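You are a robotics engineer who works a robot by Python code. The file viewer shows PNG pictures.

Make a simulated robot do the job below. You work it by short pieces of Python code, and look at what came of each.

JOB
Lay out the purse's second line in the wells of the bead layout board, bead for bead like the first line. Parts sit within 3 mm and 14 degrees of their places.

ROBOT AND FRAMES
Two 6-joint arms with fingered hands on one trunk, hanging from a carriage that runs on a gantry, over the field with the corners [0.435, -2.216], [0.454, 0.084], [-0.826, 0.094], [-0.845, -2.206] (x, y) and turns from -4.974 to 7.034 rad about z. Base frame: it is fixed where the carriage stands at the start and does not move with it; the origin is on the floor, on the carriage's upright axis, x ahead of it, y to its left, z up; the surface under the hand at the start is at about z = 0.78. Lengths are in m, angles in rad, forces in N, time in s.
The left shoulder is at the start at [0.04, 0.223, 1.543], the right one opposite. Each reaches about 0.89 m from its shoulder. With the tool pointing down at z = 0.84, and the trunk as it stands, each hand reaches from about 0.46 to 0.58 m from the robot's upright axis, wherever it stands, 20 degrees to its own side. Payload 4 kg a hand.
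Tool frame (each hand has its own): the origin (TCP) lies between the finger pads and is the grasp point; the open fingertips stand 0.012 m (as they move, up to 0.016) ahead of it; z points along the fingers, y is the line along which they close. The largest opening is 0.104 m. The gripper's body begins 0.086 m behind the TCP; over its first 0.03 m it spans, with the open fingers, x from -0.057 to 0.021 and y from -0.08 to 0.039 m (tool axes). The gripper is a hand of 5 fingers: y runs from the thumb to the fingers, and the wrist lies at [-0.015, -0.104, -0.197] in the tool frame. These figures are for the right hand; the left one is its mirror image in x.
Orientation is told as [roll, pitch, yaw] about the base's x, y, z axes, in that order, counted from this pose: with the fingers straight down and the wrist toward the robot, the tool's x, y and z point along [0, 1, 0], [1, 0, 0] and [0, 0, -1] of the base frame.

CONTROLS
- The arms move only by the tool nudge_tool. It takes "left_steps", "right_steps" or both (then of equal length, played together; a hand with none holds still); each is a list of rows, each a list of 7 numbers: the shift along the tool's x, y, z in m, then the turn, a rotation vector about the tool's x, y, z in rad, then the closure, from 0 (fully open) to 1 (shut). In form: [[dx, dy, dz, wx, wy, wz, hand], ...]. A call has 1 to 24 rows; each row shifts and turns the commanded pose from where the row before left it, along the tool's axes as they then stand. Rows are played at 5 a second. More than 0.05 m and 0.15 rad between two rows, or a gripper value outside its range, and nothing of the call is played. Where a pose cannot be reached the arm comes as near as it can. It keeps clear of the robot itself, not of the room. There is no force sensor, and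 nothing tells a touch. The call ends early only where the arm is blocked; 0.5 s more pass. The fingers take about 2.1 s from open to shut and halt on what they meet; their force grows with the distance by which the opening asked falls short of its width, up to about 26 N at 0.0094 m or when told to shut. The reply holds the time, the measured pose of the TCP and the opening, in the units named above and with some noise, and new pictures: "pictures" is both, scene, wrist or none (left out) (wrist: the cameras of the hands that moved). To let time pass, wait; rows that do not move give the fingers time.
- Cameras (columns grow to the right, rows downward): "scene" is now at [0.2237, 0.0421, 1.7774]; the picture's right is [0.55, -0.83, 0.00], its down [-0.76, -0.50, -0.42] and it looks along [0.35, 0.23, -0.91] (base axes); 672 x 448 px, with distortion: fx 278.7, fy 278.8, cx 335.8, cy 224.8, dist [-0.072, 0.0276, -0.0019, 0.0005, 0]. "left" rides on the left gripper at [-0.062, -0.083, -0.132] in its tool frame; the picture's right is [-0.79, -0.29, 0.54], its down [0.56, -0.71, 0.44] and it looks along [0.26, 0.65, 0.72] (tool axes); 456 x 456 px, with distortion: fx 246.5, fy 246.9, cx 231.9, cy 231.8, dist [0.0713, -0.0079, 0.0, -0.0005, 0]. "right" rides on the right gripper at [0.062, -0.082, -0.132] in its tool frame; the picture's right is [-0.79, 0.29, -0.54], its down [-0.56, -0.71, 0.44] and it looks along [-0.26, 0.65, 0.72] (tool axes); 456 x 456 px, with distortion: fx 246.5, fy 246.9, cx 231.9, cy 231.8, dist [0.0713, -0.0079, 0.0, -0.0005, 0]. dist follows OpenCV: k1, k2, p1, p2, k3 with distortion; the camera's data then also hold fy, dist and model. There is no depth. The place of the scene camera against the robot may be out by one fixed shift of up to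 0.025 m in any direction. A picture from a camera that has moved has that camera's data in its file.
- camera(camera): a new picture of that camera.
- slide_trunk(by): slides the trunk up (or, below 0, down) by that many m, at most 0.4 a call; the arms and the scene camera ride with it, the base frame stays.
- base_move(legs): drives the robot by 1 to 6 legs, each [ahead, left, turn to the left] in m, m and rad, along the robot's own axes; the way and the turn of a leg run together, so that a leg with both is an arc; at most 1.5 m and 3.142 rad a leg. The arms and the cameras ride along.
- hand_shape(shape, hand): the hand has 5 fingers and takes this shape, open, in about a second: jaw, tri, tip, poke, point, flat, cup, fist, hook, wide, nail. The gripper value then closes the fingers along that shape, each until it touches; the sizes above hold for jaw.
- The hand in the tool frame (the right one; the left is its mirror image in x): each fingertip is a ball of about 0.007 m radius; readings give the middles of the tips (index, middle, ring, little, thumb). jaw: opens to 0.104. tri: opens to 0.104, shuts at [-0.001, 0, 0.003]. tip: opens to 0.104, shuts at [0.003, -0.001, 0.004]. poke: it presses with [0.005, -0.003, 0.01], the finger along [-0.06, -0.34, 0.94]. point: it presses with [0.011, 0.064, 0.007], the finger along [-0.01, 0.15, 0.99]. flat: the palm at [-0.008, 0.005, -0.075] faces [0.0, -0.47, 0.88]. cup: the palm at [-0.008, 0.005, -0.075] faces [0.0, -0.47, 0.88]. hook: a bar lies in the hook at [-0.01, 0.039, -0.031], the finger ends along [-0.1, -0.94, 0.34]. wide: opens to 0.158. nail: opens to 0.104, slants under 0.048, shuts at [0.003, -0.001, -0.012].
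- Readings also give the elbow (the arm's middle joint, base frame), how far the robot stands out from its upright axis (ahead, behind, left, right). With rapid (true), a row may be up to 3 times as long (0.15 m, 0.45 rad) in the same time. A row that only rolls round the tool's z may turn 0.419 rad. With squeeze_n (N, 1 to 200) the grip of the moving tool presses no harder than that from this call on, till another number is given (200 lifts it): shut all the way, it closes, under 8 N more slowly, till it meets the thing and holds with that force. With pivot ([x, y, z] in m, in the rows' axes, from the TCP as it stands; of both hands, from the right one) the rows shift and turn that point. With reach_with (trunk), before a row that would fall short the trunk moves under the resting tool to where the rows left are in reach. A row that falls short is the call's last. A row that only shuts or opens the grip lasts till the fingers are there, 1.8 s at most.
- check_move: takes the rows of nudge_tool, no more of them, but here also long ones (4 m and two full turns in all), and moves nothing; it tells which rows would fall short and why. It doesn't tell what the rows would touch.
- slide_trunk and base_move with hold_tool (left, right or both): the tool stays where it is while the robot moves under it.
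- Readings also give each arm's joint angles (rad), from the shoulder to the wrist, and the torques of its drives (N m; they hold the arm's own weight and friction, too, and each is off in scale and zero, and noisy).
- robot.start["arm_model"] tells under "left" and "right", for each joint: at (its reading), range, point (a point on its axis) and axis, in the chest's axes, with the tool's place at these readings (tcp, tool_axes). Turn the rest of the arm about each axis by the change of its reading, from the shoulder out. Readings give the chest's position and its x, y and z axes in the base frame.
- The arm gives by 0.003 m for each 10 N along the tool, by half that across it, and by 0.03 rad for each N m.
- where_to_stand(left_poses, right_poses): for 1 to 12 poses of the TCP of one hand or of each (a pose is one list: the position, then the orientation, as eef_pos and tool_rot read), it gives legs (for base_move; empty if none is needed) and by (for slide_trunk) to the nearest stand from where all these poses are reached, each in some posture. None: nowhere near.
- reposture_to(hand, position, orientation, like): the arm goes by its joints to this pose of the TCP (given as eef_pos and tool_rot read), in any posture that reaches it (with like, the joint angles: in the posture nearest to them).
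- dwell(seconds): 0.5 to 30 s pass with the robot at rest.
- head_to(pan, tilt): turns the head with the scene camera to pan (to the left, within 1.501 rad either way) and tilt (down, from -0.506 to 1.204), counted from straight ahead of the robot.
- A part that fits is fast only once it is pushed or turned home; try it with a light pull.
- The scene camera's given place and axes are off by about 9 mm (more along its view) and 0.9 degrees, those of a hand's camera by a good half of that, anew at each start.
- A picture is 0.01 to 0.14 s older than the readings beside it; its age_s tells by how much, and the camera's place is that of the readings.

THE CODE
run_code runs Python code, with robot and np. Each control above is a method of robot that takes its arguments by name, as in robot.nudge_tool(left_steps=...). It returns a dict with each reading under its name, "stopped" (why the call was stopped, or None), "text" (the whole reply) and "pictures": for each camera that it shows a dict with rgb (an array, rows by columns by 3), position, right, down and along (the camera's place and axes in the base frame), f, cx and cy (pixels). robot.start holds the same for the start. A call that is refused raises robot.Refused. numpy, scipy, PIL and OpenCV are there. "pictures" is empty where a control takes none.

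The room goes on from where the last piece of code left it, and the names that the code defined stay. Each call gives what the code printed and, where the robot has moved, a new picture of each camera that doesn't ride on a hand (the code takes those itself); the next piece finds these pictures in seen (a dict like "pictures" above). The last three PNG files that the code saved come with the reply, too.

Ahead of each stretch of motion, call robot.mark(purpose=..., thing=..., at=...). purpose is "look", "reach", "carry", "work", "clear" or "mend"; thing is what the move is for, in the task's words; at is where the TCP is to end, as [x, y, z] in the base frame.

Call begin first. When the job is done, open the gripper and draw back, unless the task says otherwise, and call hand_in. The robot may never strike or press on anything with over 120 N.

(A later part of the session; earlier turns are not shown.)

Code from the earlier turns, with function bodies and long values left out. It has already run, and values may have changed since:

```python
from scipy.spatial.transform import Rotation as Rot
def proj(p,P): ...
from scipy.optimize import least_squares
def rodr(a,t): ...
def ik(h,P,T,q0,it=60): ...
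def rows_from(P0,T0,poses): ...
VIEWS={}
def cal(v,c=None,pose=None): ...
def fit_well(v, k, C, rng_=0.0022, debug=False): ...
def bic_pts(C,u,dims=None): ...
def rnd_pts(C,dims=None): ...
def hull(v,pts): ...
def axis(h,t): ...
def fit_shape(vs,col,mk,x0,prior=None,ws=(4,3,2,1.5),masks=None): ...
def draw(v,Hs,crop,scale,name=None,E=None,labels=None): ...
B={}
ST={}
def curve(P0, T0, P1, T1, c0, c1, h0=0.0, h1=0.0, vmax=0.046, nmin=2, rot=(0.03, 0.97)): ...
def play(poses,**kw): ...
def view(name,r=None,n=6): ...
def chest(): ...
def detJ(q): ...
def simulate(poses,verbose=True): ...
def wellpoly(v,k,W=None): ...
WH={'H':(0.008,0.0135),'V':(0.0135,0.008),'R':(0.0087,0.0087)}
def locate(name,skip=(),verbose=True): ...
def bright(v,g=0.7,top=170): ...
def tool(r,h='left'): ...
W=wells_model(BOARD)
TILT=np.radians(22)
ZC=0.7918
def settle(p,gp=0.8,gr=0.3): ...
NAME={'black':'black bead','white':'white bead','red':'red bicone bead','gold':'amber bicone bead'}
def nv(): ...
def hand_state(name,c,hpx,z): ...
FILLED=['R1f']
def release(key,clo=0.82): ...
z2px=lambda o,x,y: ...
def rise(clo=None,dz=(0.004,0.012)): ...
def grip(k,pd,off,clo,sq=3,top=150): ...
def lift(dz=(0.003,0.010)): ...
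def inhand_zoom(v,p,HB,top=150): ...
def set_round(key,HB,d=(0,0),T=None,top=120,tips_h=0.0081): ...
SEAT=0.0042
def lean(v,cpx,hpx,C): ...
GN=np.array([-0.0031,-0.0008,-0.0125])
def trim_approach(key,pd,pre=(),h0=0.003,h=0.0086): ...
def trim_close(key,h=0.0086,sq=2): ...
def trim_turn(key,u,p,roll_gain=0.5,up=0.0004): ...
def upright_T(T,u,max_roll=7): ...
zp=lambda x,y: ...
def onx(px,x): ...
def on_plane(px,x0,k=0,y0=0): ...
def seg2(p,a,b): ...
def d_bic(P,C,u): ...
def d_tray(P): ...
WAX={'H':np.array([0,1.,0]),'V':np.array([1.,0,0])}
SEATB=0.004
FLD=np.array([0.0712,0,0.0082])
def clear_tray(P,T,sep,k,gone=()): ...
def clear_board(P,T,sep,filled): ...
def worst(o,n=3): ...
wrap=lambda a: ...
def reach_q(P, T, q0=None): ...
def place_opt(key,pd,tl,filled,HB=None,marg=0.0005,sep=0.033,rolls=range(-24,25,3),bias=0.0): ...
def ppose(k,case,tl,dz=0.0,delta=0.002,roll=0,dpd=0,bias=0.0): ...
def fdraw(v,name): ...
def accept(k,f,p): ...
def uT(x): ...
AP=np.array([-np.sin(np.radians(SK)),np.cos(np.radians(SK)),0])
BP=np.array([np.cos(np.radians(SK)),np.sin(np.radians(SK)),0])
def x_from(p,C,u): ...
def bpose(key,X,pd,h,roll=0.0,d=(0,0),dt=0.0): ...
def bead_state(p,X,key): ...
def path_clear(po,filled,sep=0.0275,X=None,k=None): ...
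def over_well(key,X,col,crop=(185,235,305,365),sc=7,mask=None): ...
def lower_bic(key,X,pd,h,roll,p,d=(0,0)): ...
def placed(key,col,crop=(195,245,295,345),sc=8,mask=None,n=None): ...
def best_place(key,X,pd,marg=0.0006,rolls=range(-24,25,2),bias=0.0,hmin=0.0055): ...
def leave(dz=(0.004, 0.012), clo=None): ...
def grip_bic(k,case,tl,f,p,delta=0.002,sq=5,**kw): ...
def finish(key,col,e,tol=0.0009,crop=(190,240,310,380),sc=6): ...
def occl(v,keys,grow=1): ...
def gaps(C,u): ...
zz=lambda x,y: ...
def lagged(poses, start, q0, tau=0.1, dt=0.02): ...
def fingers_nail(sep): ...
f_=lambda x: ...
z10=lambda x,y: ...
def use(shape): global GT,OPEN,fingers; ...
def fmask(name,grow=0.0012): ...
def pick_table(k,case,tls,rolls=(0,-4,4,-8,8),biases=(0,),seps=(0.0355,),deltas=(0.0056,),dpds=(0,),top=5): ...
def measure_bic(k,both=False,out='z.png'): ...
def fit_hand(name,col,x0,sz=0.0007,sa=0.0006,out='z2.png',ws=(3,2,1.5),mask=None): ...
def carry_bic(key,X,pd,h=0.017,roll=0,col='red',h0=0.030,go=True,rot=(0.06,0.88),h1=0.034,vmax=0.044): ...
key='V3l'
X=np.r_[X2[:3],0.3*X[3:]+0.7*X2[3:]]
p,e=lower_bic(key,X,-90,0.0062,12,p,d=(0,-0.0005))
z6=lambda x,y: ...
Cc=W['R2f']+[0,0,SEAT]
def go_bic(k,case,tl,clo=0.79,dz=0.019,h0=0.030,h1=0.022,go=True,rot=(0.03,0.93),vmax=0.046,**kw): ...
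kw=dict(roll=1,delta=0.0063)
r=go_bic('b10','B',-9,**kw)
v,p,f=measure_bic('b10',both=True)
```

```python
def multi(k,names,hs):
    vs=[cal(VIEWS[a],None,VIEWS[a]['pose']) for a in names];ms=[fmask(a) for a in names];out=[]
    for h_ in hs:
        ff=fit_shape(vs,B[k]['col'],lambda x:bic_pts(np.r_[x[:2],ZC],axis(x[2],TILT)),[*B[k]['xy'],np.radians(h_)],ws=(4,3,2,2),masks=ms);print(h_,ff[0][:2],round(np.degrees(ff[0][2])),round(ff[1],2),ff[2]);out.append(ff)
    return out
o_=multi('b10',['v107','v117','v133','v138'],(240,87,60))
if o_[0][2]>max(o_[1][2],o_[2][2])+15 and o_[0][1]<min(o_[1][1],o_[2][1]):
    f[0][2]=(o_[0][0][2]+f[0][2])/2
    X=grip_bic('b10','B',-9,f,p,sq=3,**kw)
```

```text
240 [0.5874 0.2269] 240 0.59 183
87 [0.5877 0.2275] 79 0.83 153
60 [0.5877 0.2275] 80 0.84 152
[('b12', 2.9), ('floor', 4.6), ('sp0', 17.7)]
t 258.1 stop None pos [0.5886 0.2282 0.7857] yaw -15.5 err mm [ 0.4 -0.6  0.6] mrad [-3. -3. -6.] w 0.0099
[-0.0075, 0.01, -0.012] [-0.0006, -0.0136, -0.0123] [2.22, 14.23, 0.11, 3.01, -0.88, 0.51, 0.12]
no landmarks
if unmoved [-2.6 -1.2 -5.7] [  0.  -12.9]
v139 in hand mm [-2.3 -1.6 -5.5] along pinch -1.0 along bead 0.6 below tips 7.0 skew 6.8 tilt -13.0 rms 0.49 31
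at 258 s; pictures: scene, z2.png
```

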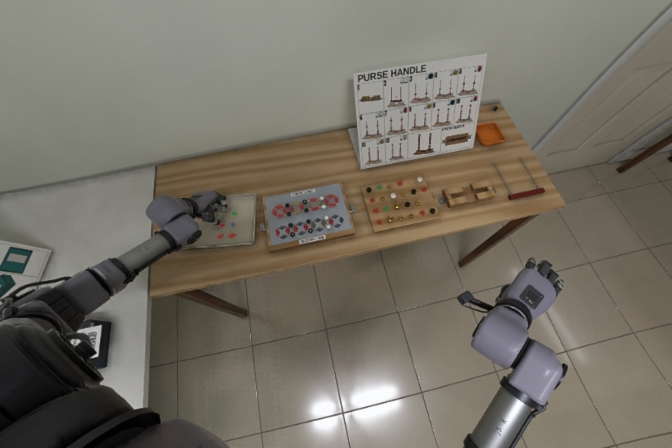

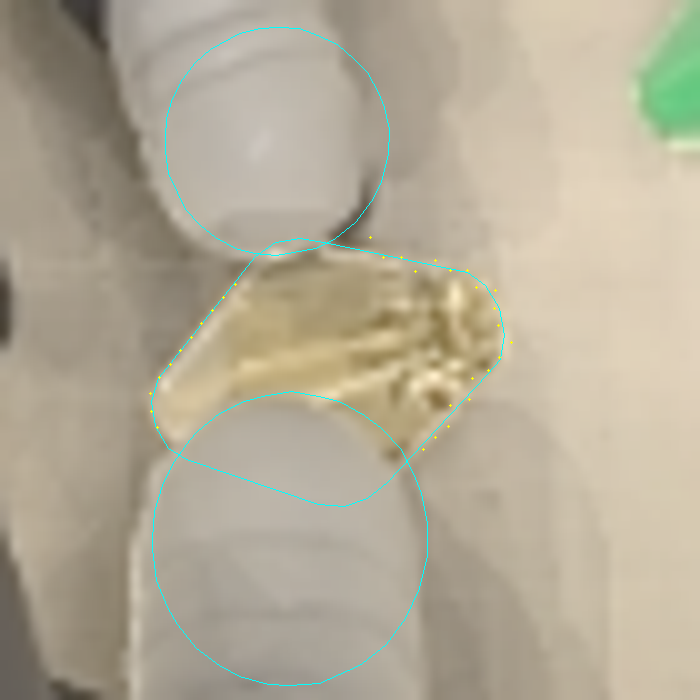

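```python
def over_well(key,X,col,crop=(175,230,295,360),sc=7,mask=None):
    n=nv();view(n,n=10);p=locate(n,FILLED+[key]);VIEWS[n]['pose']=p;v=cal(VIEWS[n],None,p)
    X=fit_hand(n,col,X,sz=0.001,sa=0.0004,mask=mask);bead_state(p,X,key);print('true-cmd',((p[0]-ST['cmd'][0])*1000).round(1),ST['r']['left_fingertips'][0],ST['r']['left_fingertips'][4])
    draw(bright(v),[wellpoly(v,k) for k in W if k not in FILLED]+[hull(v,bic_pts(p[0]+p[1]@X[:3],p[1]@uT(X[3:])))],crop,sc,'z.png');return v,p,X
key='H1f';h,ro=best_place(key,X,0,rolls=range(-10,13,2),hmin=0.0048)
carry_bic(key,X,0,h=h+0.010,roll=ro,col='gold')
v,p,X1=over_well(key,X,'gold')
```

```text
release height 0.0106 roll 0 [('V1r', 0.7), ('FH1n', 1.2), ('V1l', 8.8)]
sim n 11 err 0.0000 maxdq 0.25 lim/det [ 0.34 12.57] True
bead heights [-2, 5, 14, 27, 36, 43, 46, 47, 42, 30, 21] clear [7.0, 12.5, 19.2, 23.3, 37.0, 40.9, 35.6, 29.5, 28.7, 19.4, 10.1]
t 260.8 stop None pos [ 0.494  -0.0091  0.8128] yaw 20.4 err mm [-0.9 -0.   0.7] mrad [2. 1. 1.] w 0.0092
v140 wells 2 true-read mm/mrad [ 0.1  0.1 -0.2  0.  -0.1  0.2] res 0.42
v140 in hand mm [-2.2 -2.  -3.9] along pinch -1.4 along bead 0.6 below tips 8.6 skew 13.2 tilt -15.2 rms 0.4 30
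bead-well mm [-1.1  0.4 19.5] yaw -6.1 tilt -2.1
true-cmd [-0.8  0.1  0.5] [-0.0073, 0.0089, -0.0119] [-0.0006, -0.0136, -0.0123]
at 261 s; pictures: scene, z2.png, z.png
```

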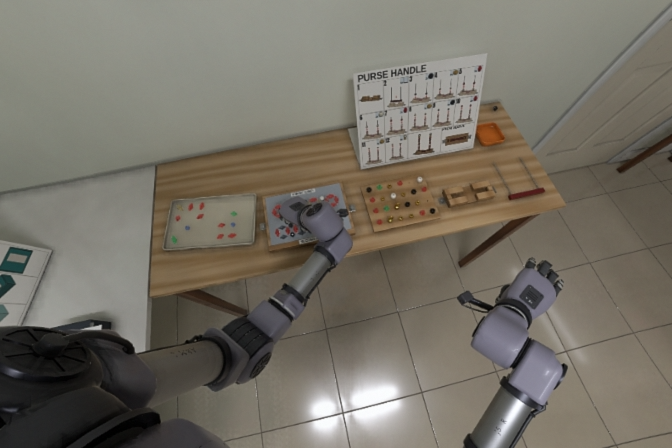

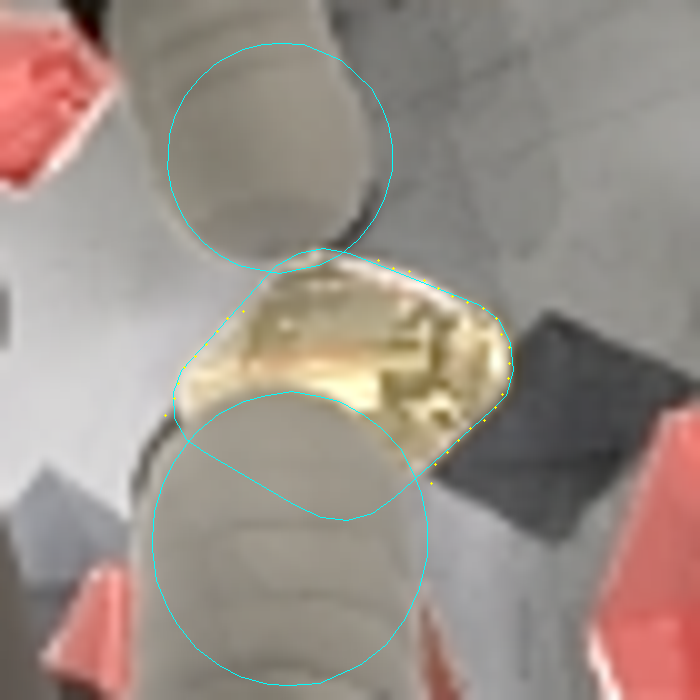

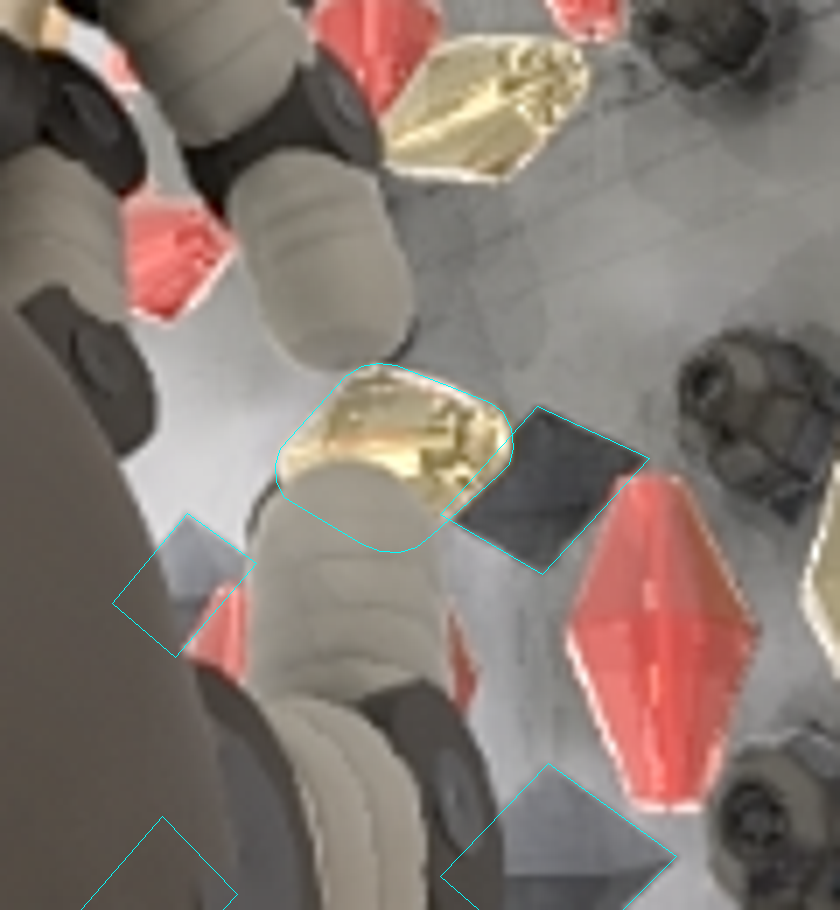

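```python
X=np.r_[X1[:3],0.2*X[3:]+0.8*X1[3:]]
for pd_ in (0,-4): h,ro=best_place(key,X,pd_,rolls=range(-4,9,2),hmin=0.0048)
lean(v,proj(v,W['R1f']+[0,0,SEAT])[0],(175+707/7-.5,230+383/7-.5),W['R1f']+[0,0,SEAT])
lean(v,proj(v,W['R1n']+[0,0,SEAT])[0],(175+755/7-.5,230+822/7-.5),W['R1n']+[0,0,SEAT])
p,e=lower_bic(key,X,-4,h,ro,p)
if np.linalg.norm(e)<0.0025: v,p,x=finish(key,'gold',e,crop=(180,235,300,375))
```

```text
release height 0.0098 roll 4 [('V1r', 0.7), ('FH1n', 1.1), ('board', 9.7)]
release height 0.0096 roll 2 [('V1r', 0.6), ('FH1n', 1.1), ('board', 9.6)]
hole leans 8.4 toward -26 centre off mm [0. 0. 0.]
hole leans 11.2 toward -67 centre off mm [0. 0. 0.]
clear [7.9, 4.1, 1.9]
t 261.8 stop None pos [ 0.4954 -0.0097  0.8036] yaw 21.1 err mm [ 0.3 -0.4  0.8] mrad [-5. -3. -0.] w 0.0086
v141 wells 2 true-read mm/mrad [ 0.1  0.1 -0.3  0.  -0.   0.1] res 0.15
bead-well mm [ 0.3 -0.4 10.1] yaw -4.0 tilt -0.3
t 263.0 stop None pos [ 0.4954 -0.0097  0.8036] yaw 21.1 err mm [ 0.3 -0.4  0.9] mrad [-5. -3. -0.] w 0.0187
[-0.007, 0.0147, -0.012] [-0.0006, -0.0181, -0.0129]
v142 wells 1 true-read mm/mrad [ 0.1  0.2  0.  -0.   0.  -0. ] res 0.0
v142 H1f off mm [ 0.1 -0.1  0.1] yaw -1.5 tilt 1.9 rms 0.46 37
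at 263 s; pictures: scene, z.png
```

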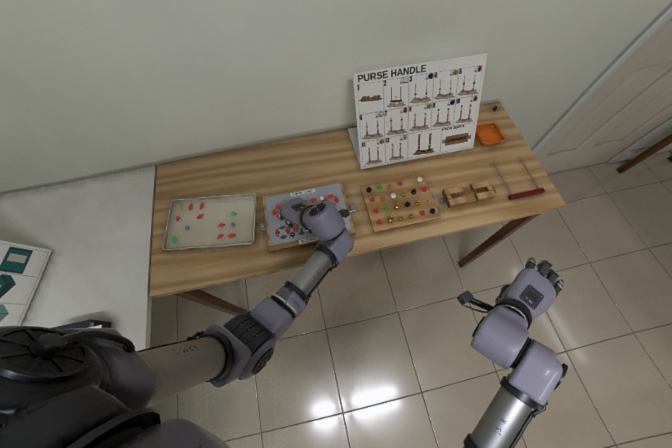

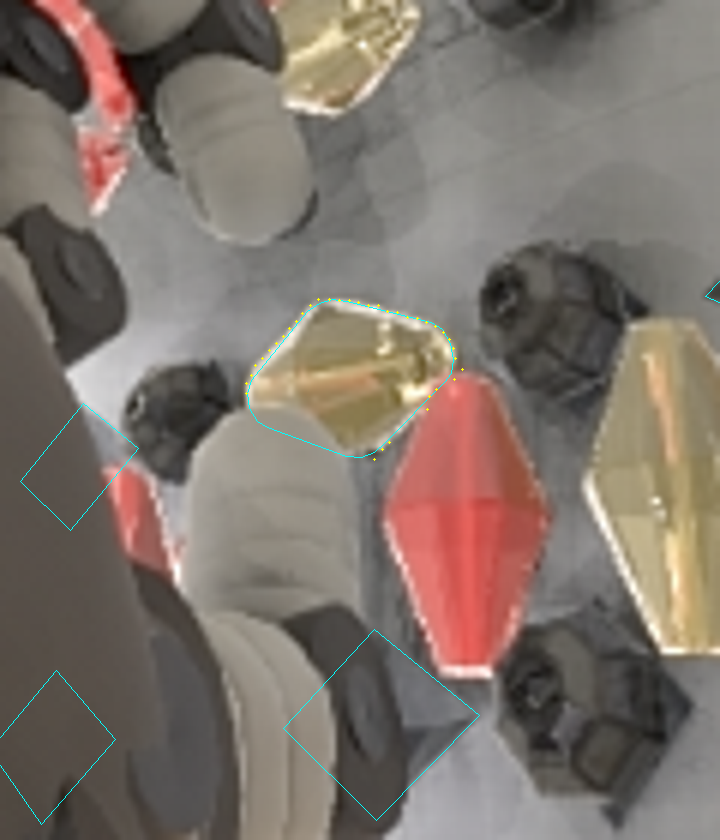

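```python
COL={k:('black' if k[:2] in('R0','R1') else 'white' if k[0]=='R' else 'gold' if k in('H1f','H1n','V2l','V2r') else 'red') for k in W}
def seat_pts(k,C=None,first=False):
    C=W[k]+(FLD if first else [0,0,SEAT if k[0]=='R' else SEATB]) if C is None else C
    return rnd_pts(C) if k[0]=='R' else bic_pts(C,WAX[k[0]])
def survey(name,pose_,keys=None,skip=(),minpts=30):
    # free x,y fit of each placed bead that shows in the picture
    v=cal(VIEWS[name],None,pose_);fm=fmask(name);out={}
    al=[(k,W[k]+[0,0,SEAT if k[0]=='R' else SEATB]) for k in FILLED];dist={k:np.linalg.norm(C-v['position']) for k,C in al}
    for k,C in al:
        if k in skip or (keys and k not in keys): continue
        if (C-v['position'])@v['along']<0.04: continue
        u=proj(v,C)[0]
        if not(12<u[0]<444 and 12<u[1]<444) or fm[int(u[1]),int(u[0])] or np.linalg.norm(u-232)>215: continue
        near=[j for j,Cj in al if j!=k and np.linalg.norm(Cj-C)<0.036 and (Cj-v['position'])@v['along']>0.04]
        m=fm|(occl(v,near,2) if near else False)
        f=fit_shape([v],COL[k],lambda x:seat_pts(k,np.r_[x,C[2]]),C[:2],ws=(4,3,2),masks=[m])
        if f[2]>=minpts and f[1]<0.9: out[k]=(f[0]-C[:2],f[1],f[2],proj(v,np.r_[f[0],C[2]])[0],C)
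    return out
locate_wells=locate if 'locate_wells' not in globals() else locate_wells
def locate(name,skip=(),verbose=True):
    raw=VIEWS[name];P0,T0=tool(raw['rd']);d=np.zeros(6);pose_=lambda d:(P0+d[:3],Rot.from_rotvec(d[3:]).as_matrix()@T0);fm=fmask(name)
    for it in range(2):
        v=cal(raw,None,pose_(d));ob=[]
        for k,C in W.items():
            if k in skip or k in FILLED: continue
            f=fit_well(v,k,C,rng_=0.003 if it==0 else 0.0018)
            if f is not None and f[3]<0.00022 and f[4]>10 and abs(f[1]/WH[k[0]][0]-1)<0.07: ob.append((C,proj(v,f[0])[0],0.2))
        nw=len(ob)
        if nw<3: ob+=[(o[4],o[3],0.6) for k,o in survey(name,pose_(d)).items() if np.linalg.norm(o[0])<0.003]
        if not ob: print(name,'no landmarks');return P0,T0
        def f(d): return np.r_[((proj(cal(raw,None,pose_(d)),[o[0] for o in ob])-[o[1] for o in ob])/np.array([o[2] for o in ob])[:,None]).ravel(),d/([0.0012,0.0012,0.0008]+[0.001]*3)]
        s_=least_squares(f,d,x_scale=0.001,loss='soft_l1');d=s_.x
    if verbose: print(name,'wells',nw,'beads',len(ob)-nw,'true-read mm/mrad',(d*1000).round(1),'res',s_.fun[:-6].std().round(2))
    return pose_(d)
for a in('v137','v140','v142'):
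    pp=locate(a,FILLED);print({k:((o[0]*1000).round(1).tolist(),o[2]) for k,o in survey(a,pp).items()})
settle(p,0.5)
pick_table('b12','B',(-5,-9),deltas=(0.0063,),rolls=(0,4,7))
po=go_bic('b12','B',-8,go=False,roll=5,delta=0.0063)
```

```text
v137 wells 2 beads 4 true-read mm/mrad [ 0.4  0.2  0.5  0.  -0.   0.2] res 0.33
{'R1f': ([-0.1, -0.2], 56), 'R2n': ([0.2, -0.1], 56), 'V2l': ([-0.1, -0.0], 40), 'V3l': ([-0.0, 0.1], 41)}
v140 wells 2 beads 7 true-read mm/mrad [ 0.1  0.2 -0.1  0.1 -0.  -0. ] res 0.68
{'R1f': ([-0.3, -0.5], 44), 'R2f': ([0.1, 0.0], 56), 'R2n': ([-0.0, -0.2], 56), 'V1r': ([-0.2, -0.4], 40), 'V2l': ([-0.2, -0.3], 48), 'V2r': ([0.1, -0.1], 54), 'V3l': ([-0.1, 0.0], 35)}
v142 wells 1 beads 8 true-read mm/mrad [ 0.1  0.4 -0.1  0.  -0.   0.1] res 0.76
{'R1f': ([0.0, -0.5], 45), 'R2f': ([0.1, 0.1], 56), 'R2n': ([-0.0, -0.2], 56), 'V1r': ([-0.3, -0.5], 39), 'V2l': ([-0.1, -0.3], 50), 'V2r': ([0.1, -0.2], 54), 'V3l': ([-0.0, 0.0], 38), 'H1f': ([0.2, 0.3], 31)}
(2.8, -5, 7, 0, 0.0063, 0, [('floor', 2.8), ('b14', 3.7), ('b15', 18.0)])
(2.7, -9, 7, 0, 0.0063, 0, [('floor', 2.7), ('b14', 3.9), ('b15', 19.4)])
(2.4, -9, 4, 0, 0.0063, 0, [('b14', 2.4), ('floor', 3.7), ('b15', 17.9)])
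(2.2, -5, 4, 0, 0.0063, 0, [('b14', 2.2), ('floor', 3.8), ('b15', 16.5)])
(0.2, -9, 0, 0, 0.0063, 0, [('b14', 0.2), ('floor', 5.0), ('b15', 16.2)])
sim n 10 err 0.0000 maxdq 0.22 lim/det [ 0.33 15.12] True
pd -7 clear [3.8, 10.9, 21.6, 30.0, 33.2, 44.9, 43.3, 30.9, 21.8, 14.2]
at 263 s; pictures: none, as the robot has not moved
```

```python
kw=dict(roll=5,delta=0.0060)
r=go_bic('b12','B',-8,**kw);print(r['left_fingertips'][0],r['left_fingertips'][4])
v,p,f=measure_bic('b12')
```

```text
sim n 10 err 0.0000 maxdq 0.22 lim/det [ 0.33 15.16] True
pd -7 clear [3.8, 10.9, 21.6, 30.0, 33.2, 44.8, 43.1, 30.6, 21.6, 14.0]
t 265.5 stop None pos [0.5508 0.2325 0.8048] yaw 6.7 err mm [ 1.2 -2.2  0.9] mrad [ 1.  1. -0.] w 0.0209
[-0.0062, 0.017, -0.0117] [-0.0014, -0.0173, -0.0135]
no landmarks
v143 b12 shift mm [ 1.  -0.4] [(262, 0.37, 38)] map h 263 true-cmd [ 1.2 -2.2  0.9]
at 265 s; pictures: scene, z.png
```

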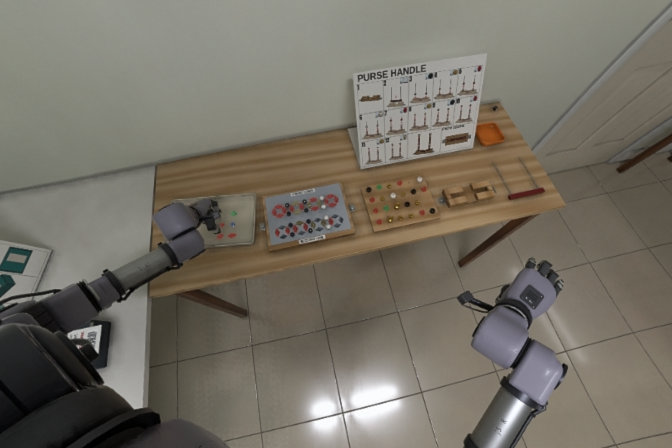

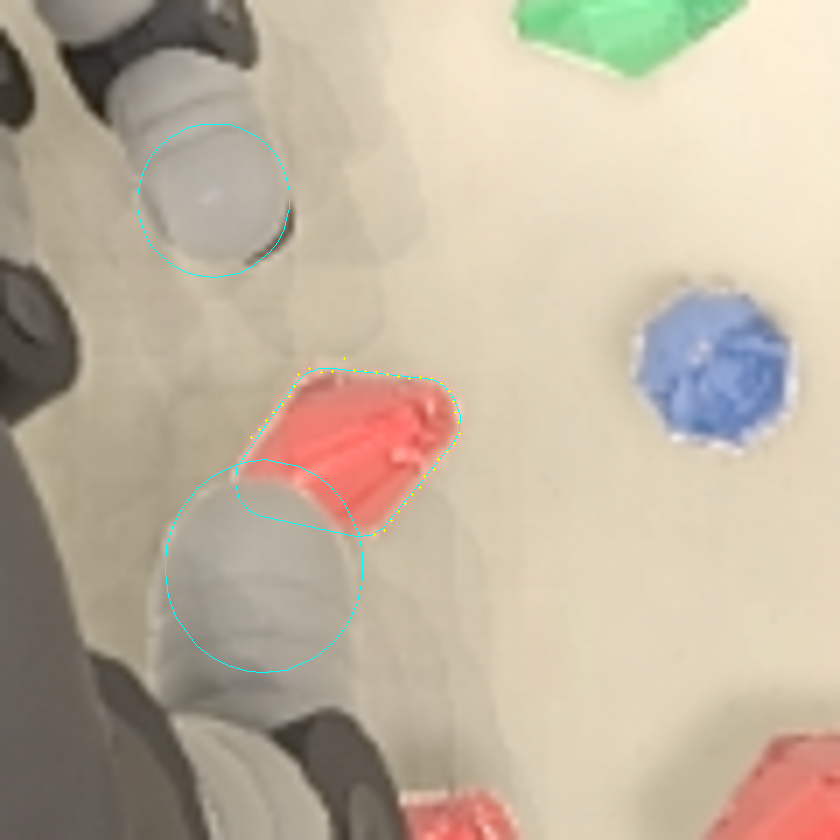

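```python
X=grip_bic('b12','B',-8,f,p,sq=3,**kw)
```

```text
[('b14', 3.0), ('floor', 3.1), ('b15', 17.7)]
t 267.5 stop None pos [0.5506 0.2348 0.7854] yaw 6.1 err mm [0.  0.5 0.5] mrad [ 2.  2. -4.] w 0.0092
[-0.0068, 0.01, -0.0122] [-0.0007, -0.0142, -0.0133] [0.51, 12.3, 0.15, 2.89, -0.97, 0.17, 0.14]
no landmarks
if unmoved [-3.6 -0.8 -5.9] [  1.7 -14. ]
v144 in hand mm [-3.5 -1.9 -5.9] along pinch -1.0 along bead -0.7 below tips 6.6 skew 6.1 tilt -11.8 rms 0.32 33
at 268 s; pictures: scene, z2.png
```

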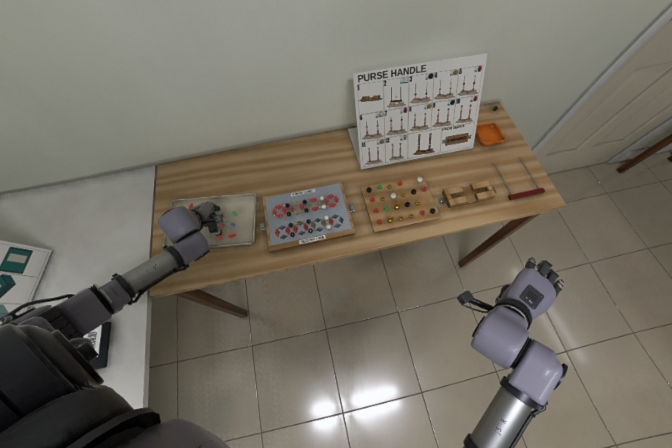

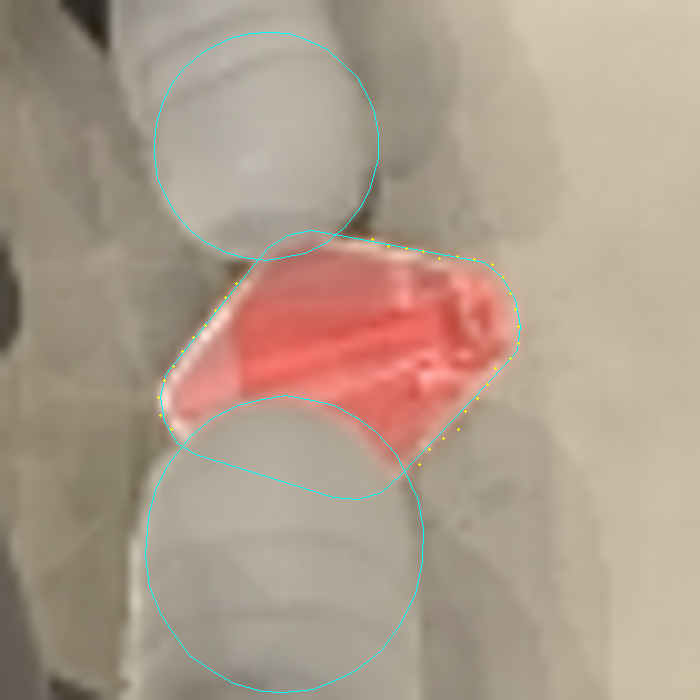

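```python
key='V3r';Xa=X+np.r_[0,0,0.0012,np.radians(4),0];h,ro=best_place(key,Xa,-90,rolls=range(-4,11,2),hmin=0.005)
carry_bic(key,Xa,-90,h=h+0.012,roll=ro)
v,p,X1=over_well(key,Xa,'red')
```

```text
release height 0.0050 roll 0 [('V3l', 1.7), ('R2n', 3.8), ('board', 4.4)]
sim n 17 err 0.0000 maxdq 0.21 lim/det [ 0.39 16.18] True
bead heights [-3, 4, 10, 18, 25, 31, 35, 39, 42, 43, 44, 44, 42, 38, 31, 23, 17] clear [6.6, 13.1, 17.8, 23.2, 23.4, 36.7, 33.6, 31.3, 25.9, 30.0, 34.1, 33.4, 31.4, 26.3, 19.4, 15.9, 11.8]
t 271.3 stop None pos [ 0.4813 -0.1405  0.8077] yaw -66.5 err mm [-1.5  0.9 -1.8] mrad [-3.  4. -2.] w 0.0086
v145 wells 1 beads 2 true-read mm/mrad [ 0.9  0.7  0.4  0.1 -0.  -0.1] res 0.57
v145 in hand mm [-2.8 -1.8 -4.8] along pinch -1.0 along bead 0.1 below tips 7.7 skew 16.4 tilt -9.7 rms 0.24 32
bead-well mm [ 0.1  1.8 15.8] yaw -6.4 tilt 1.8
true-cmd [-0.6  1.6 -1.4] [-0.0068, 0.01, -0.0122] [-0.0007, -0.0142, -0.0133]
at 271 s; pictures: scene, z2.png, z.png
```

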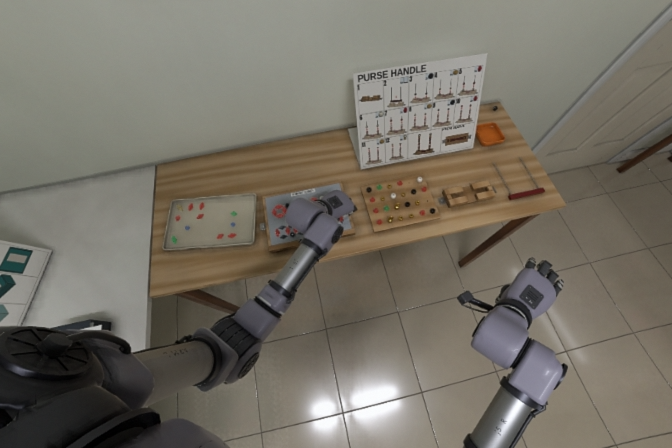

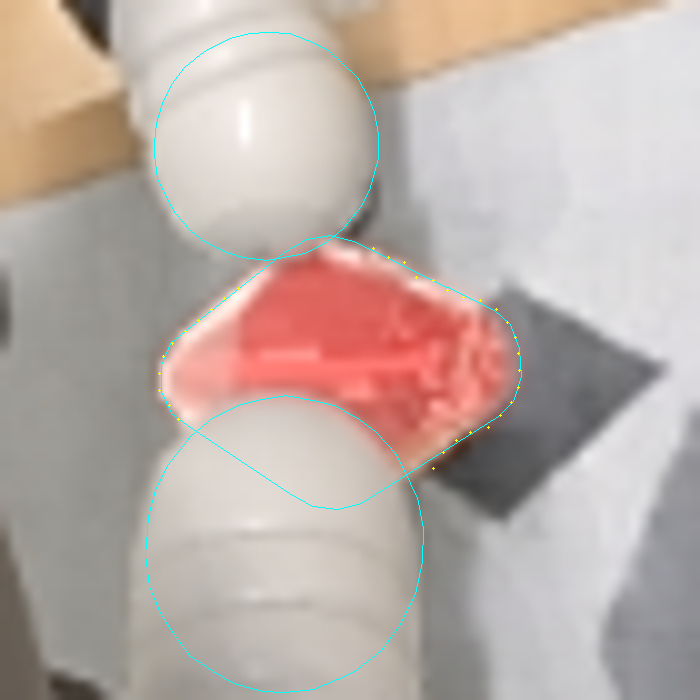

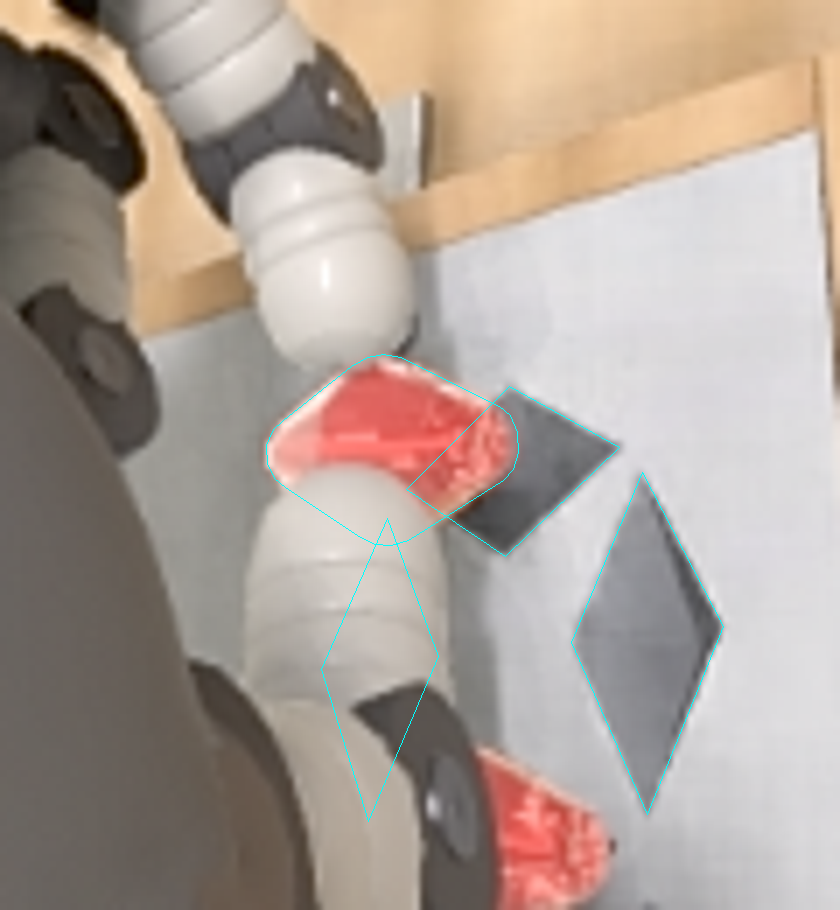

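```python
X=X1.copy();h,ro=best_place(key,X,-90,rolls=range(-2,7,2),hmin=0.0058,marg=0.001)
p,e=lower_bic(key,X,-90,h,ro,p)
if np.linalg.norm(e)<0.0025: v,p,x=finish(key,'red',e,crop=(180,235,300,375))
```

```text
release height 0.0058 roll 0 [('V3l', 3.7), ('board', 4.9), ('R2n', 5.5)]
clear [8.9, 6.8, 4.8]
t 272.4 stop None pos [ 0.4817 -0.1412  0.7971] yaw -60.1 err mm [-0.3  0.  -0.8] mrad [-0. -4. -3.] w 0.0085
v146 no landmarks
bead-well mm [-0.3  0.1  5. ] yaw -0.2 tilt 0.2
t 273.7 stop None pos [ 0.4823 -0.1419  0.7979] yaw -60.2 err mm [ 0.3 -0.6  0. ] mrad [-2. -5. -4.] w 0.0188
[-0.0068, 0.0162, -0.0111] [-0.0003, -0.0168, -0.0133]
v147 wells 0 beads 1 true-read mm/mrad [-0.1  0.  -0.1 -0.  -0.  -0. ] res 0.01
v147 V3r off mm [-0.1 -0.1  0. ] yaw -0.2 tilt 2.8 rms 0.29 42
at 274 s; pictures: scene, z.png
```

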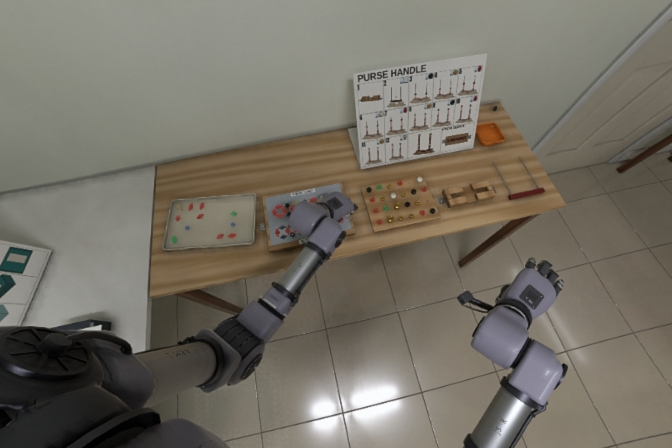

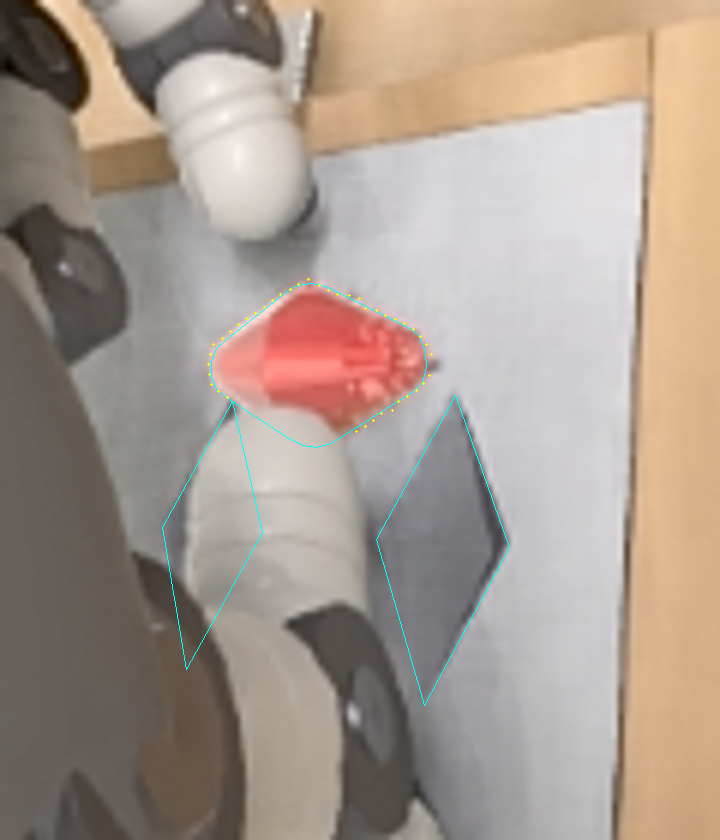

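```python
settle(p,0.5)
o_=multi('b1',['v79','v80'],(35,215,50))
Rb,tb,qnow=chest()
rows=[]
for tl in(-4,0,4,8,12,16):
  for ro in(-8,-4,0,4,8):
    for dp in(-6,0,6,12):
        P,T,pd=ppose('b1','A',tl,delta=0.0062,roll=ro,dpd=dp);o=clear_tray(P,T,0.0355,'b1');c=min(o.values())*1000
        if c<0.3: continue
        e,m,dj=reach_q(P+[0,0,0.02],T);e0,m0,dj0=reach_q(P,T)
        rows.append((round(float(min(dj,dj0)),1),round(float(c),1),tl,ro,dp,round(float(max(e,e0)),4),round(float(min(m,m0)),2)))
for r_ in sorted(rows,reverse=True)[:14]: print(r_)
```

```text
35 [0.6474 0.3685] 35 0.68 112
215 [0.6477 0.3686] 204 0.82 84
50 [0.6474 0.3684] 35 0.69 112
(8.5, 1.1, 4, -4, -6, 0.0, 0.61)
(8.3, 0.7, 0, -4, 0, 0.0, 0.66)
(7.6, 0.4, -4, -8, 6, 0.0, 0.51)
(7.2, 1.0, 8, -4, -6, 0.0, 0.55)
(7.2, 0.4, 0, -8, 6, 0.0, 0.47)
(6.7, 0.8, -4, -8, 12, 0.0, 0.51)
(6.6, 1.1, 4, -4, 0, 0.0, 0.65)
(6.5, 0.9, 0, -4, -6, 0.0, 0.55)
(6.3, 0.8, 8, 0, -6, 0.0, 0.72)
(5.4, 0.5, 12, -4, -6, 0.0, 0.49)
(5.2, 0.5, 4, -8, 6, 0.0, 0.44)
(4.4, 1.4, 8, -4, 0, 0.0, 0.67)
(4.4, 1.2, 0, -8, 12, 0.0, 0.55)
(4.1, 1.3, 12, 0, -6, 0.0, 0.65)
at 274 s; pictures: none, as the robot has not moved
```

```python
B['b1']['xy']=o_[0][0][:2].copy();B['b1']['h']=o_[0][0][2]
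kw=dict(roll=-4,delta=0.0062,dpd=-2)
for h1 in (0.022,0.010,0.004):
    po=go_bic('b1','A',2,go=False,h1=h1,dz=0.017,**kw)
Rb,tb,q=chest();Q=[]
for a,b,c in po:
    q,e=ik('left',Rb.T@(a-tb),Rb.T@b,q);Q.append(q);print(np.round(a,3),q.round(2),round(detJ(q)*1000,1))
```

```text
sim n 19 err 0.0000 maxdq 0.55 lim/det [0.37 3.7 ] False
pd -57 clear [6.1, 11.9, 15.0, 17.3, 22.2, 28.5, 29.0, 26.6, 26.7, 31.0, 39.9, 34.7, 39.1, 36.0, 28.6, 25.4, 20.3, 16.5, 13.5]
sim n 18 err 0.0000 maxdq 0.48 lim/det [0.37 4.64] False
pd -57 clear [6.1, 11.9, 15.0, 17.7, 22.7, 25.8, 25.4, 21.7, 21.9, 32.7, 30.8, 30.9, 36.3, 19.4, 19.5, 14.9, 14.0, 13.5]
sim n 18 err 0.0000 maxdq 0.46 lim/det [0.37 5.02] False
pd -57 clear [6.1, 11.9, 15.0, 17.6, 22.3, 25.0, 24.1, 19.9, 19.5, 29.7, 27.8, 27.5, 32.4, 15.6, 16.1, 12.1, 12.5, 13.5]
[ 0.482 -0.142  0.802] [ 0.09 -0.03  0.    1.48  0.01 -0.82 -0.28] 30.6
[ 0.481 -0.142  0.81 ] [ 0.08 -0.03  0.    1.51  0.01 -0.85 -0.28] 30.9
[ 0.482 -0.137  0.817] [ 0.08 -0.02  0.    1.54  0.02 -0.87 -0.28] 31.0
[ 0.487 -0.123  0.823] [ 0.05  0.01  0.    1.59  0.05 -0.9  -0.27] 30.7
[ 0.496 -0.097  0.827] [ 0.02  0.08  0.    1.64  0.11 -0.91 -0.24] 29.8
[ 0.508 -0.06   0.829] [-0.04  0.18  0.    1.69  0.19 -0.9  -0.2 ] 28.0
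[ 0.522 -0.018  0.829] [-0.11  0.31  0.    1.72  0.28 -0.87 -0.13] 25.4
[0.536 0.026 0.828] [-0.19  0.44  0.    1.73  0.37 -0.8  -0.06] 22.5
[0.551 0.069 0.826] [-0.26  0.57  0.    1.72  0.46 -0.7   0.01] 19.3
[0.565 0.113 0.823] [-0.34  0.7   0.    1.69  0.55 -0.59  0.06] 15.9
[0.58  0.156 0.82 ] [-0.42  0.81  0.    1.63  0.66 -0.48  0.08] 12.7
[0.594 0.199 0.817] [-0.48  0.9   0.    1.57  0.82 -0.37  0.04] 9.8
[0.608 0.243 0.814] [-0.52  0.99  0.    1.49  1.08 -0.28 -0.13] 7.2
[0.622 0.285 0.811] [-0.53  1.07  0.    1.37  1.54 -0.26 -0.5 ] 5.0
[0.634 0.321 0.808] [-0.47  1.1   0.    1.2   1.98 -0.34 -0.92] 5.7
[0.643 0.347 0.805] [-0.4   1.1   0.    1.05  2.15 -0.44 -1.12] 7.4
[0.648 0.362 0.804] [-0.35  1.08  0.    0.94  2.2  -0.52 -1.22] 8.3
[0.651 0.37  0.803] [-0.3   1.07  0.    0.88  2.21 -0.56 -1.27] 8.5
at 274 s; pictures: none, as the robot has not moved
```

```python
def bump(po,i0,dyaw,dtilt,droll,centre=0.65,off=None):
    # lean the hand a little in mid-flight, about the pinch point
    out=list(po[:i0]);N=len(po)-i0;off=GN if off is None else off
    for j,(a,b,c) in enumerate(po[i0:]):
        s=(j+1)/N;w=np.sin(np.pi/2*s/centre)**2 if s<centre else np.sin(np.pi/2*(1-s)/(1-centre))**2
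        Tn=rodr(np.array([0,0,1.]),np.radians(dyaw*w))@b@Rot.from_rotvec(np.radians(w*(dtilt*AP+droll*BP))).as_matrix();out.append((a+b@off-Tn@off,Tn,c))
    return out
def qstats(poses,q0=None,start=None):
    Rb,tb,q=chest();q=q if q0 is None else q0;dq=[];dj=[];er=[]
    for p_,t_,c in poses:
        q2,e=ik('left',Rb.T@(p_-tb),Rb.T@t_,q);dq.append(np.abs(q2-q).max());q=q2;dj.append(detJ(q)*1000);er.append(e)
    R_=np.array(rows_from(*(ST['cmd'] if start is None else start),poses))
    return round(max(dq),2),round(min(dj),1),round(max(er),4),round(np.linalg.norm(R_[:,3:6],axis=1).max(),3),round(np.linalg.norm(R_[:,:3],axis=1).max(),3),q
po=go_bic('b1','A',2,go=False,h1=0.014,dz=0.017,**kw);res=[]
for dy in(-24,-12,0):
  for dt in(-12,0,12):
    for dr in(-10,0,10):
        s=qstats(bump(po,2,dy,dt,dr))[:5];res.append((s,dy,dt,dr))
for r_ in sorted(res,key=lambda r:r[0][0])[:10]: print([float(x) for x in r_[0]],r_[1:])
```

```text
sim n 18 err 0.0000 maxdq 0.49 lim/det [0.37 4.38] False
pd -57 clear [6.1, 11.9, 15.1, 17.8, 23.0, 26.4, 26.3, 22.9, 23.4, 34.7, 32.7, 33.1, 38.9, 21.9, 21.9, 16.7, 14.9, 13.5]
[0.19, 8.5, 0.0, 0.145, 0.046] (-24, -12, 10)
[0.19, 8.5, 0.0, 0.1, 0.046] (-12, -12, 10)
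[0.23, 8.5, 0.0, 0.136, 0.046] (-24, 0, 10)
[0.24, 8.4, 0.0, 0.073, 0.046] (0, -12, 10)
[0.25, 8.5, 0.0, 0.14, 0.046] (-24, -12, 0)
[0.26, 8.5, 0.0, 0.09, 0.046] (-12, -12, 0)
[0.3, 8.5, 0.0, 0.129, 0.046] (-24, 0, 0)
[0.31, 7.9, 0.0, 0.087, 0.046] (-12, 0, 10)
[0.32, 8.5, 0.0, 0.055, 0.046] (0, -12, 0)
[0.34, 8.5, 0.0, 0.148, 0.046] (-24, -12, -10)
at 274 s; pictures: none, as the robot has not moved
```

```python
po2=bump(po,2,-12,-12,10);ok=simulate(po2);cl=path_clear(po2,FILLED,0.036);print(cl)
assert ok and min(cl[2:])>10
robot.mark(purpose='reach',thing='amber bicone bead in the tray',at=[float(t) for t in po2[-1][0]-[0,0,0.017]])
r=play(po2);print(r['left_fingertips'][0],r['left_fingertips'][4],r['left_joint angles'])
v,p,f=measure_bic('b1',both=True)
```

```text
sim n 18 err 0.0000 maxdq 0.19 lim/det [0.37 8.51] True
[6.1, 11.9, 15.1, 18.0, 23.8, 27.5, 25.1, 23.5, 20.9, 37.8, 33.7, 29.1, 37.8, 25.5, 19.5, 15.6, 15.1, 13.5]
t 277.8 stop None pos [0.6506 0.3692 0.8047] yaw -43.2 err mm [ 0.1 -0.8  2. ] mrad [-1.  4.  1.] w 0.0202
[-0.0079, 0.0171, -0.0115] [0.0, -0.0193, -0.0132] [-0.305, 1.075, 0.0, 0.88, 2.203, -0.562, -1.257]
v148 landmarks ['b2', 'b3', 'b9'] true-read [-1.3  2.1 -0.2 -0.   0.3  0.2] res 0.5
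v148 b1 shift mm [-0.6 -0.6] [(31, 0.64, 47), (204, 0.82, 35), (205, 0.88, 36)] map h 35 true-cmd [-1.2  1.3  1.8]
at 278 s; pictures: scene, z.png
```

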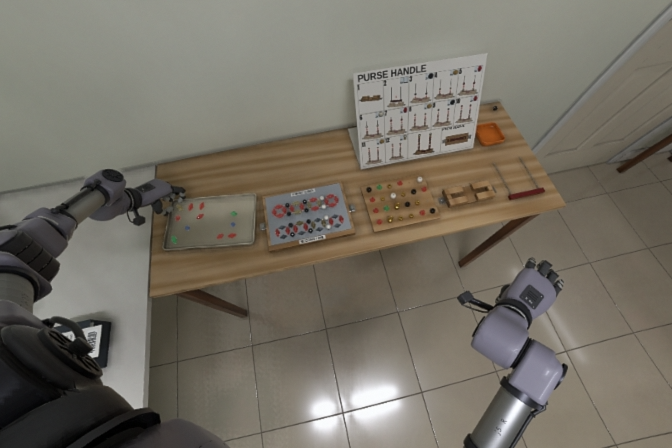

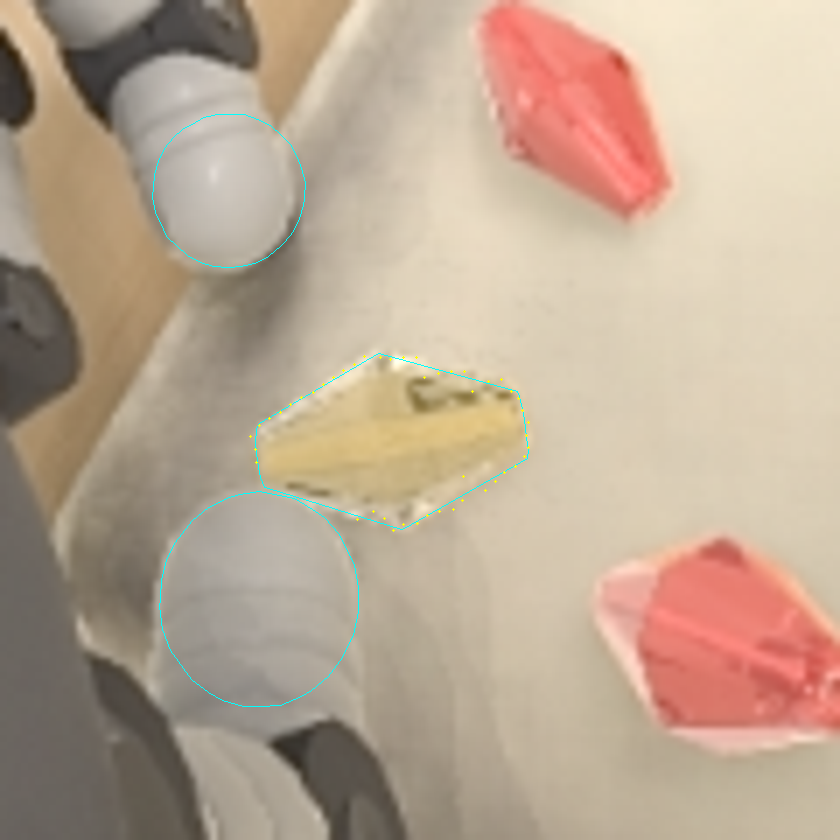

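```python
f[0][2]=np.radians(32.5);kw['dpd']=0;kw['delta']=0.0060
X=grip_bic('b1','A',3,f,p,sq=3,**kw)
```

```text
[('rim', 0.8), ('floor', 3.9), ('b8', 9.6)]
t 279.9 stop None pos [0.6504 0.3677 0.7865] yaw -43.3 err mm [ 0.4 -1.7  1. ] mrad [1. 2. 2.] w 0.01
[-0.0077, 0.01, -0.013] [0.0001, -0.015, -0.0135] [2.17, 19.6, 0.02, 0.14, -0.32, 0.18, 0.19]
v149 landmarks ['b2', 'b3', 'b9'] true-read [-0.2  1.3 -0.1 -0.3  0.4  0.2] res 0.75
if unmoved [-3.1 -1.3 -5.6] [ 1.7 19. ]
v149 in hand mm [-2.9 -1.6 -5.6] along pinch -0.8 along bead -0.0 below tips 6.9 skew -2.2 tilt 19.0 rms 0.7 34
at 280 s; pictures: scene, z2.png
```

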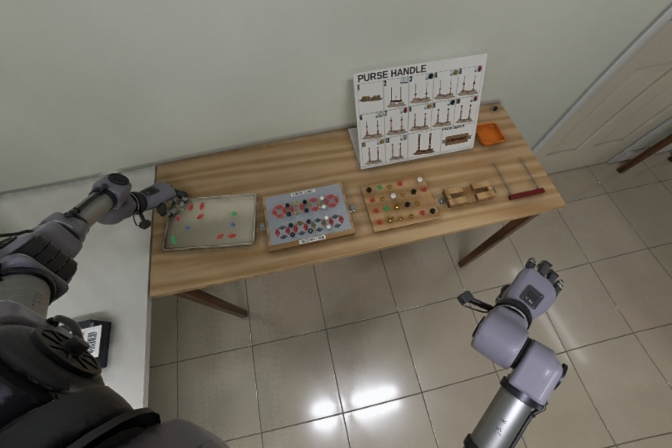

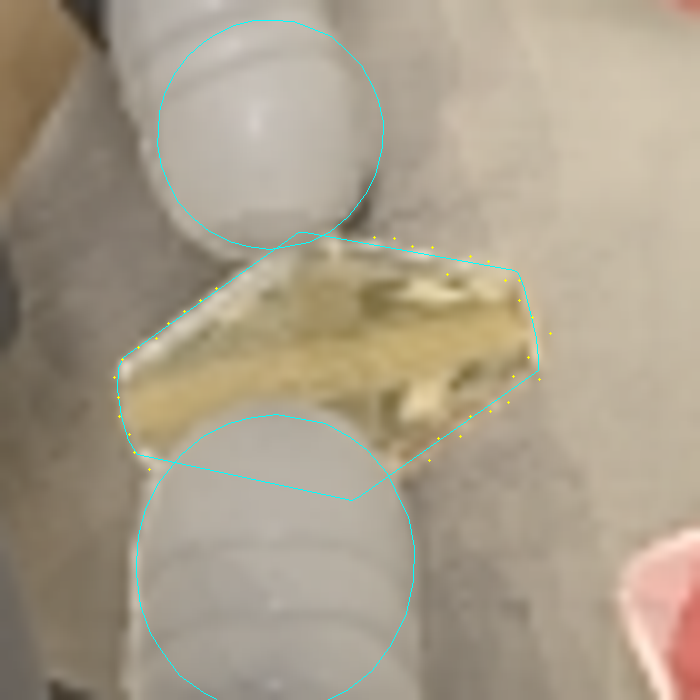

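```python
key='H1n';Xa=X+np.r_[0,0,0.0008,np.radians(7),0];h,ro=best_place(key,Xa,0,rolls=range(-16,5,2),hmin=0.005)
po=carry_bic(key,Xa,0,h=h+0.011,roll=ro,col='gold',go=False,h0=0.022,rot=(0.15,0.92));res=[]
for dy in(-36,-24,-12,0):
  for dt in(-12,-6,0):
    for dr in(0,10,16):
      for ce in(0.3,0.45):
        s=qstats(bump(po,2,dy,dt,dr,centre=ce,off=Xa[:3]))[:5];res.append((s,dy,dt,dr,ce))
for r_ in sorted([r for r in res if r[0][3]<0.149 and r[0][4]<0.049],key=lambda r:r[0][0])[:10]: print([float(x) for x in r_[0]],r_[1:])
```

```text
release height 0.0050 roll -14 [('V1l', 0.8), ('board', 1.4), ('H1f', 3.9)]
sim n 16 err 0.0000 maxdq 0.97 lim/det [0.38 4.07] False
bead heights [-3, 4, 10, 16, 21, 27, 31, 35, 38, 40, 41, 40, 37, 31, 23, 16] clear [4.9, 11.0, 16.5, 14.0, 22.8, 22.8, 41.6, 35.3, 35.6, 38.9, 38.7, 26.6, 24.3, 20.0, 15.3, 10.0]
[0.46, 8.1, 0.0, 0.148, 0.042] (0, -6, 10, 0.3)
[0.47, 8.4, 0.0, 0.148, 0.042] (0, -12, 10, 0.3)
[0.83, 3.4, 0.0, 0.146, 0.042] (0, -6, 0, 0.45)
[0.87, 3.8, 0.0, 0.139, 0.042] (0, -12, 0, 0.3)
[0.95, 3.9, 0.0, 0.139, 0.042] (0, -6, 0, 0.3)
[0.97, 4.1, 0.0, 0.139, 0.042] (0, 0, 0, 0.3)
[0.97, 4.1, 0.0, 0.139, 0.042] (0, 0, 0, 0.45)
at 280 s; pictures: none, as the robot has not moved
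```

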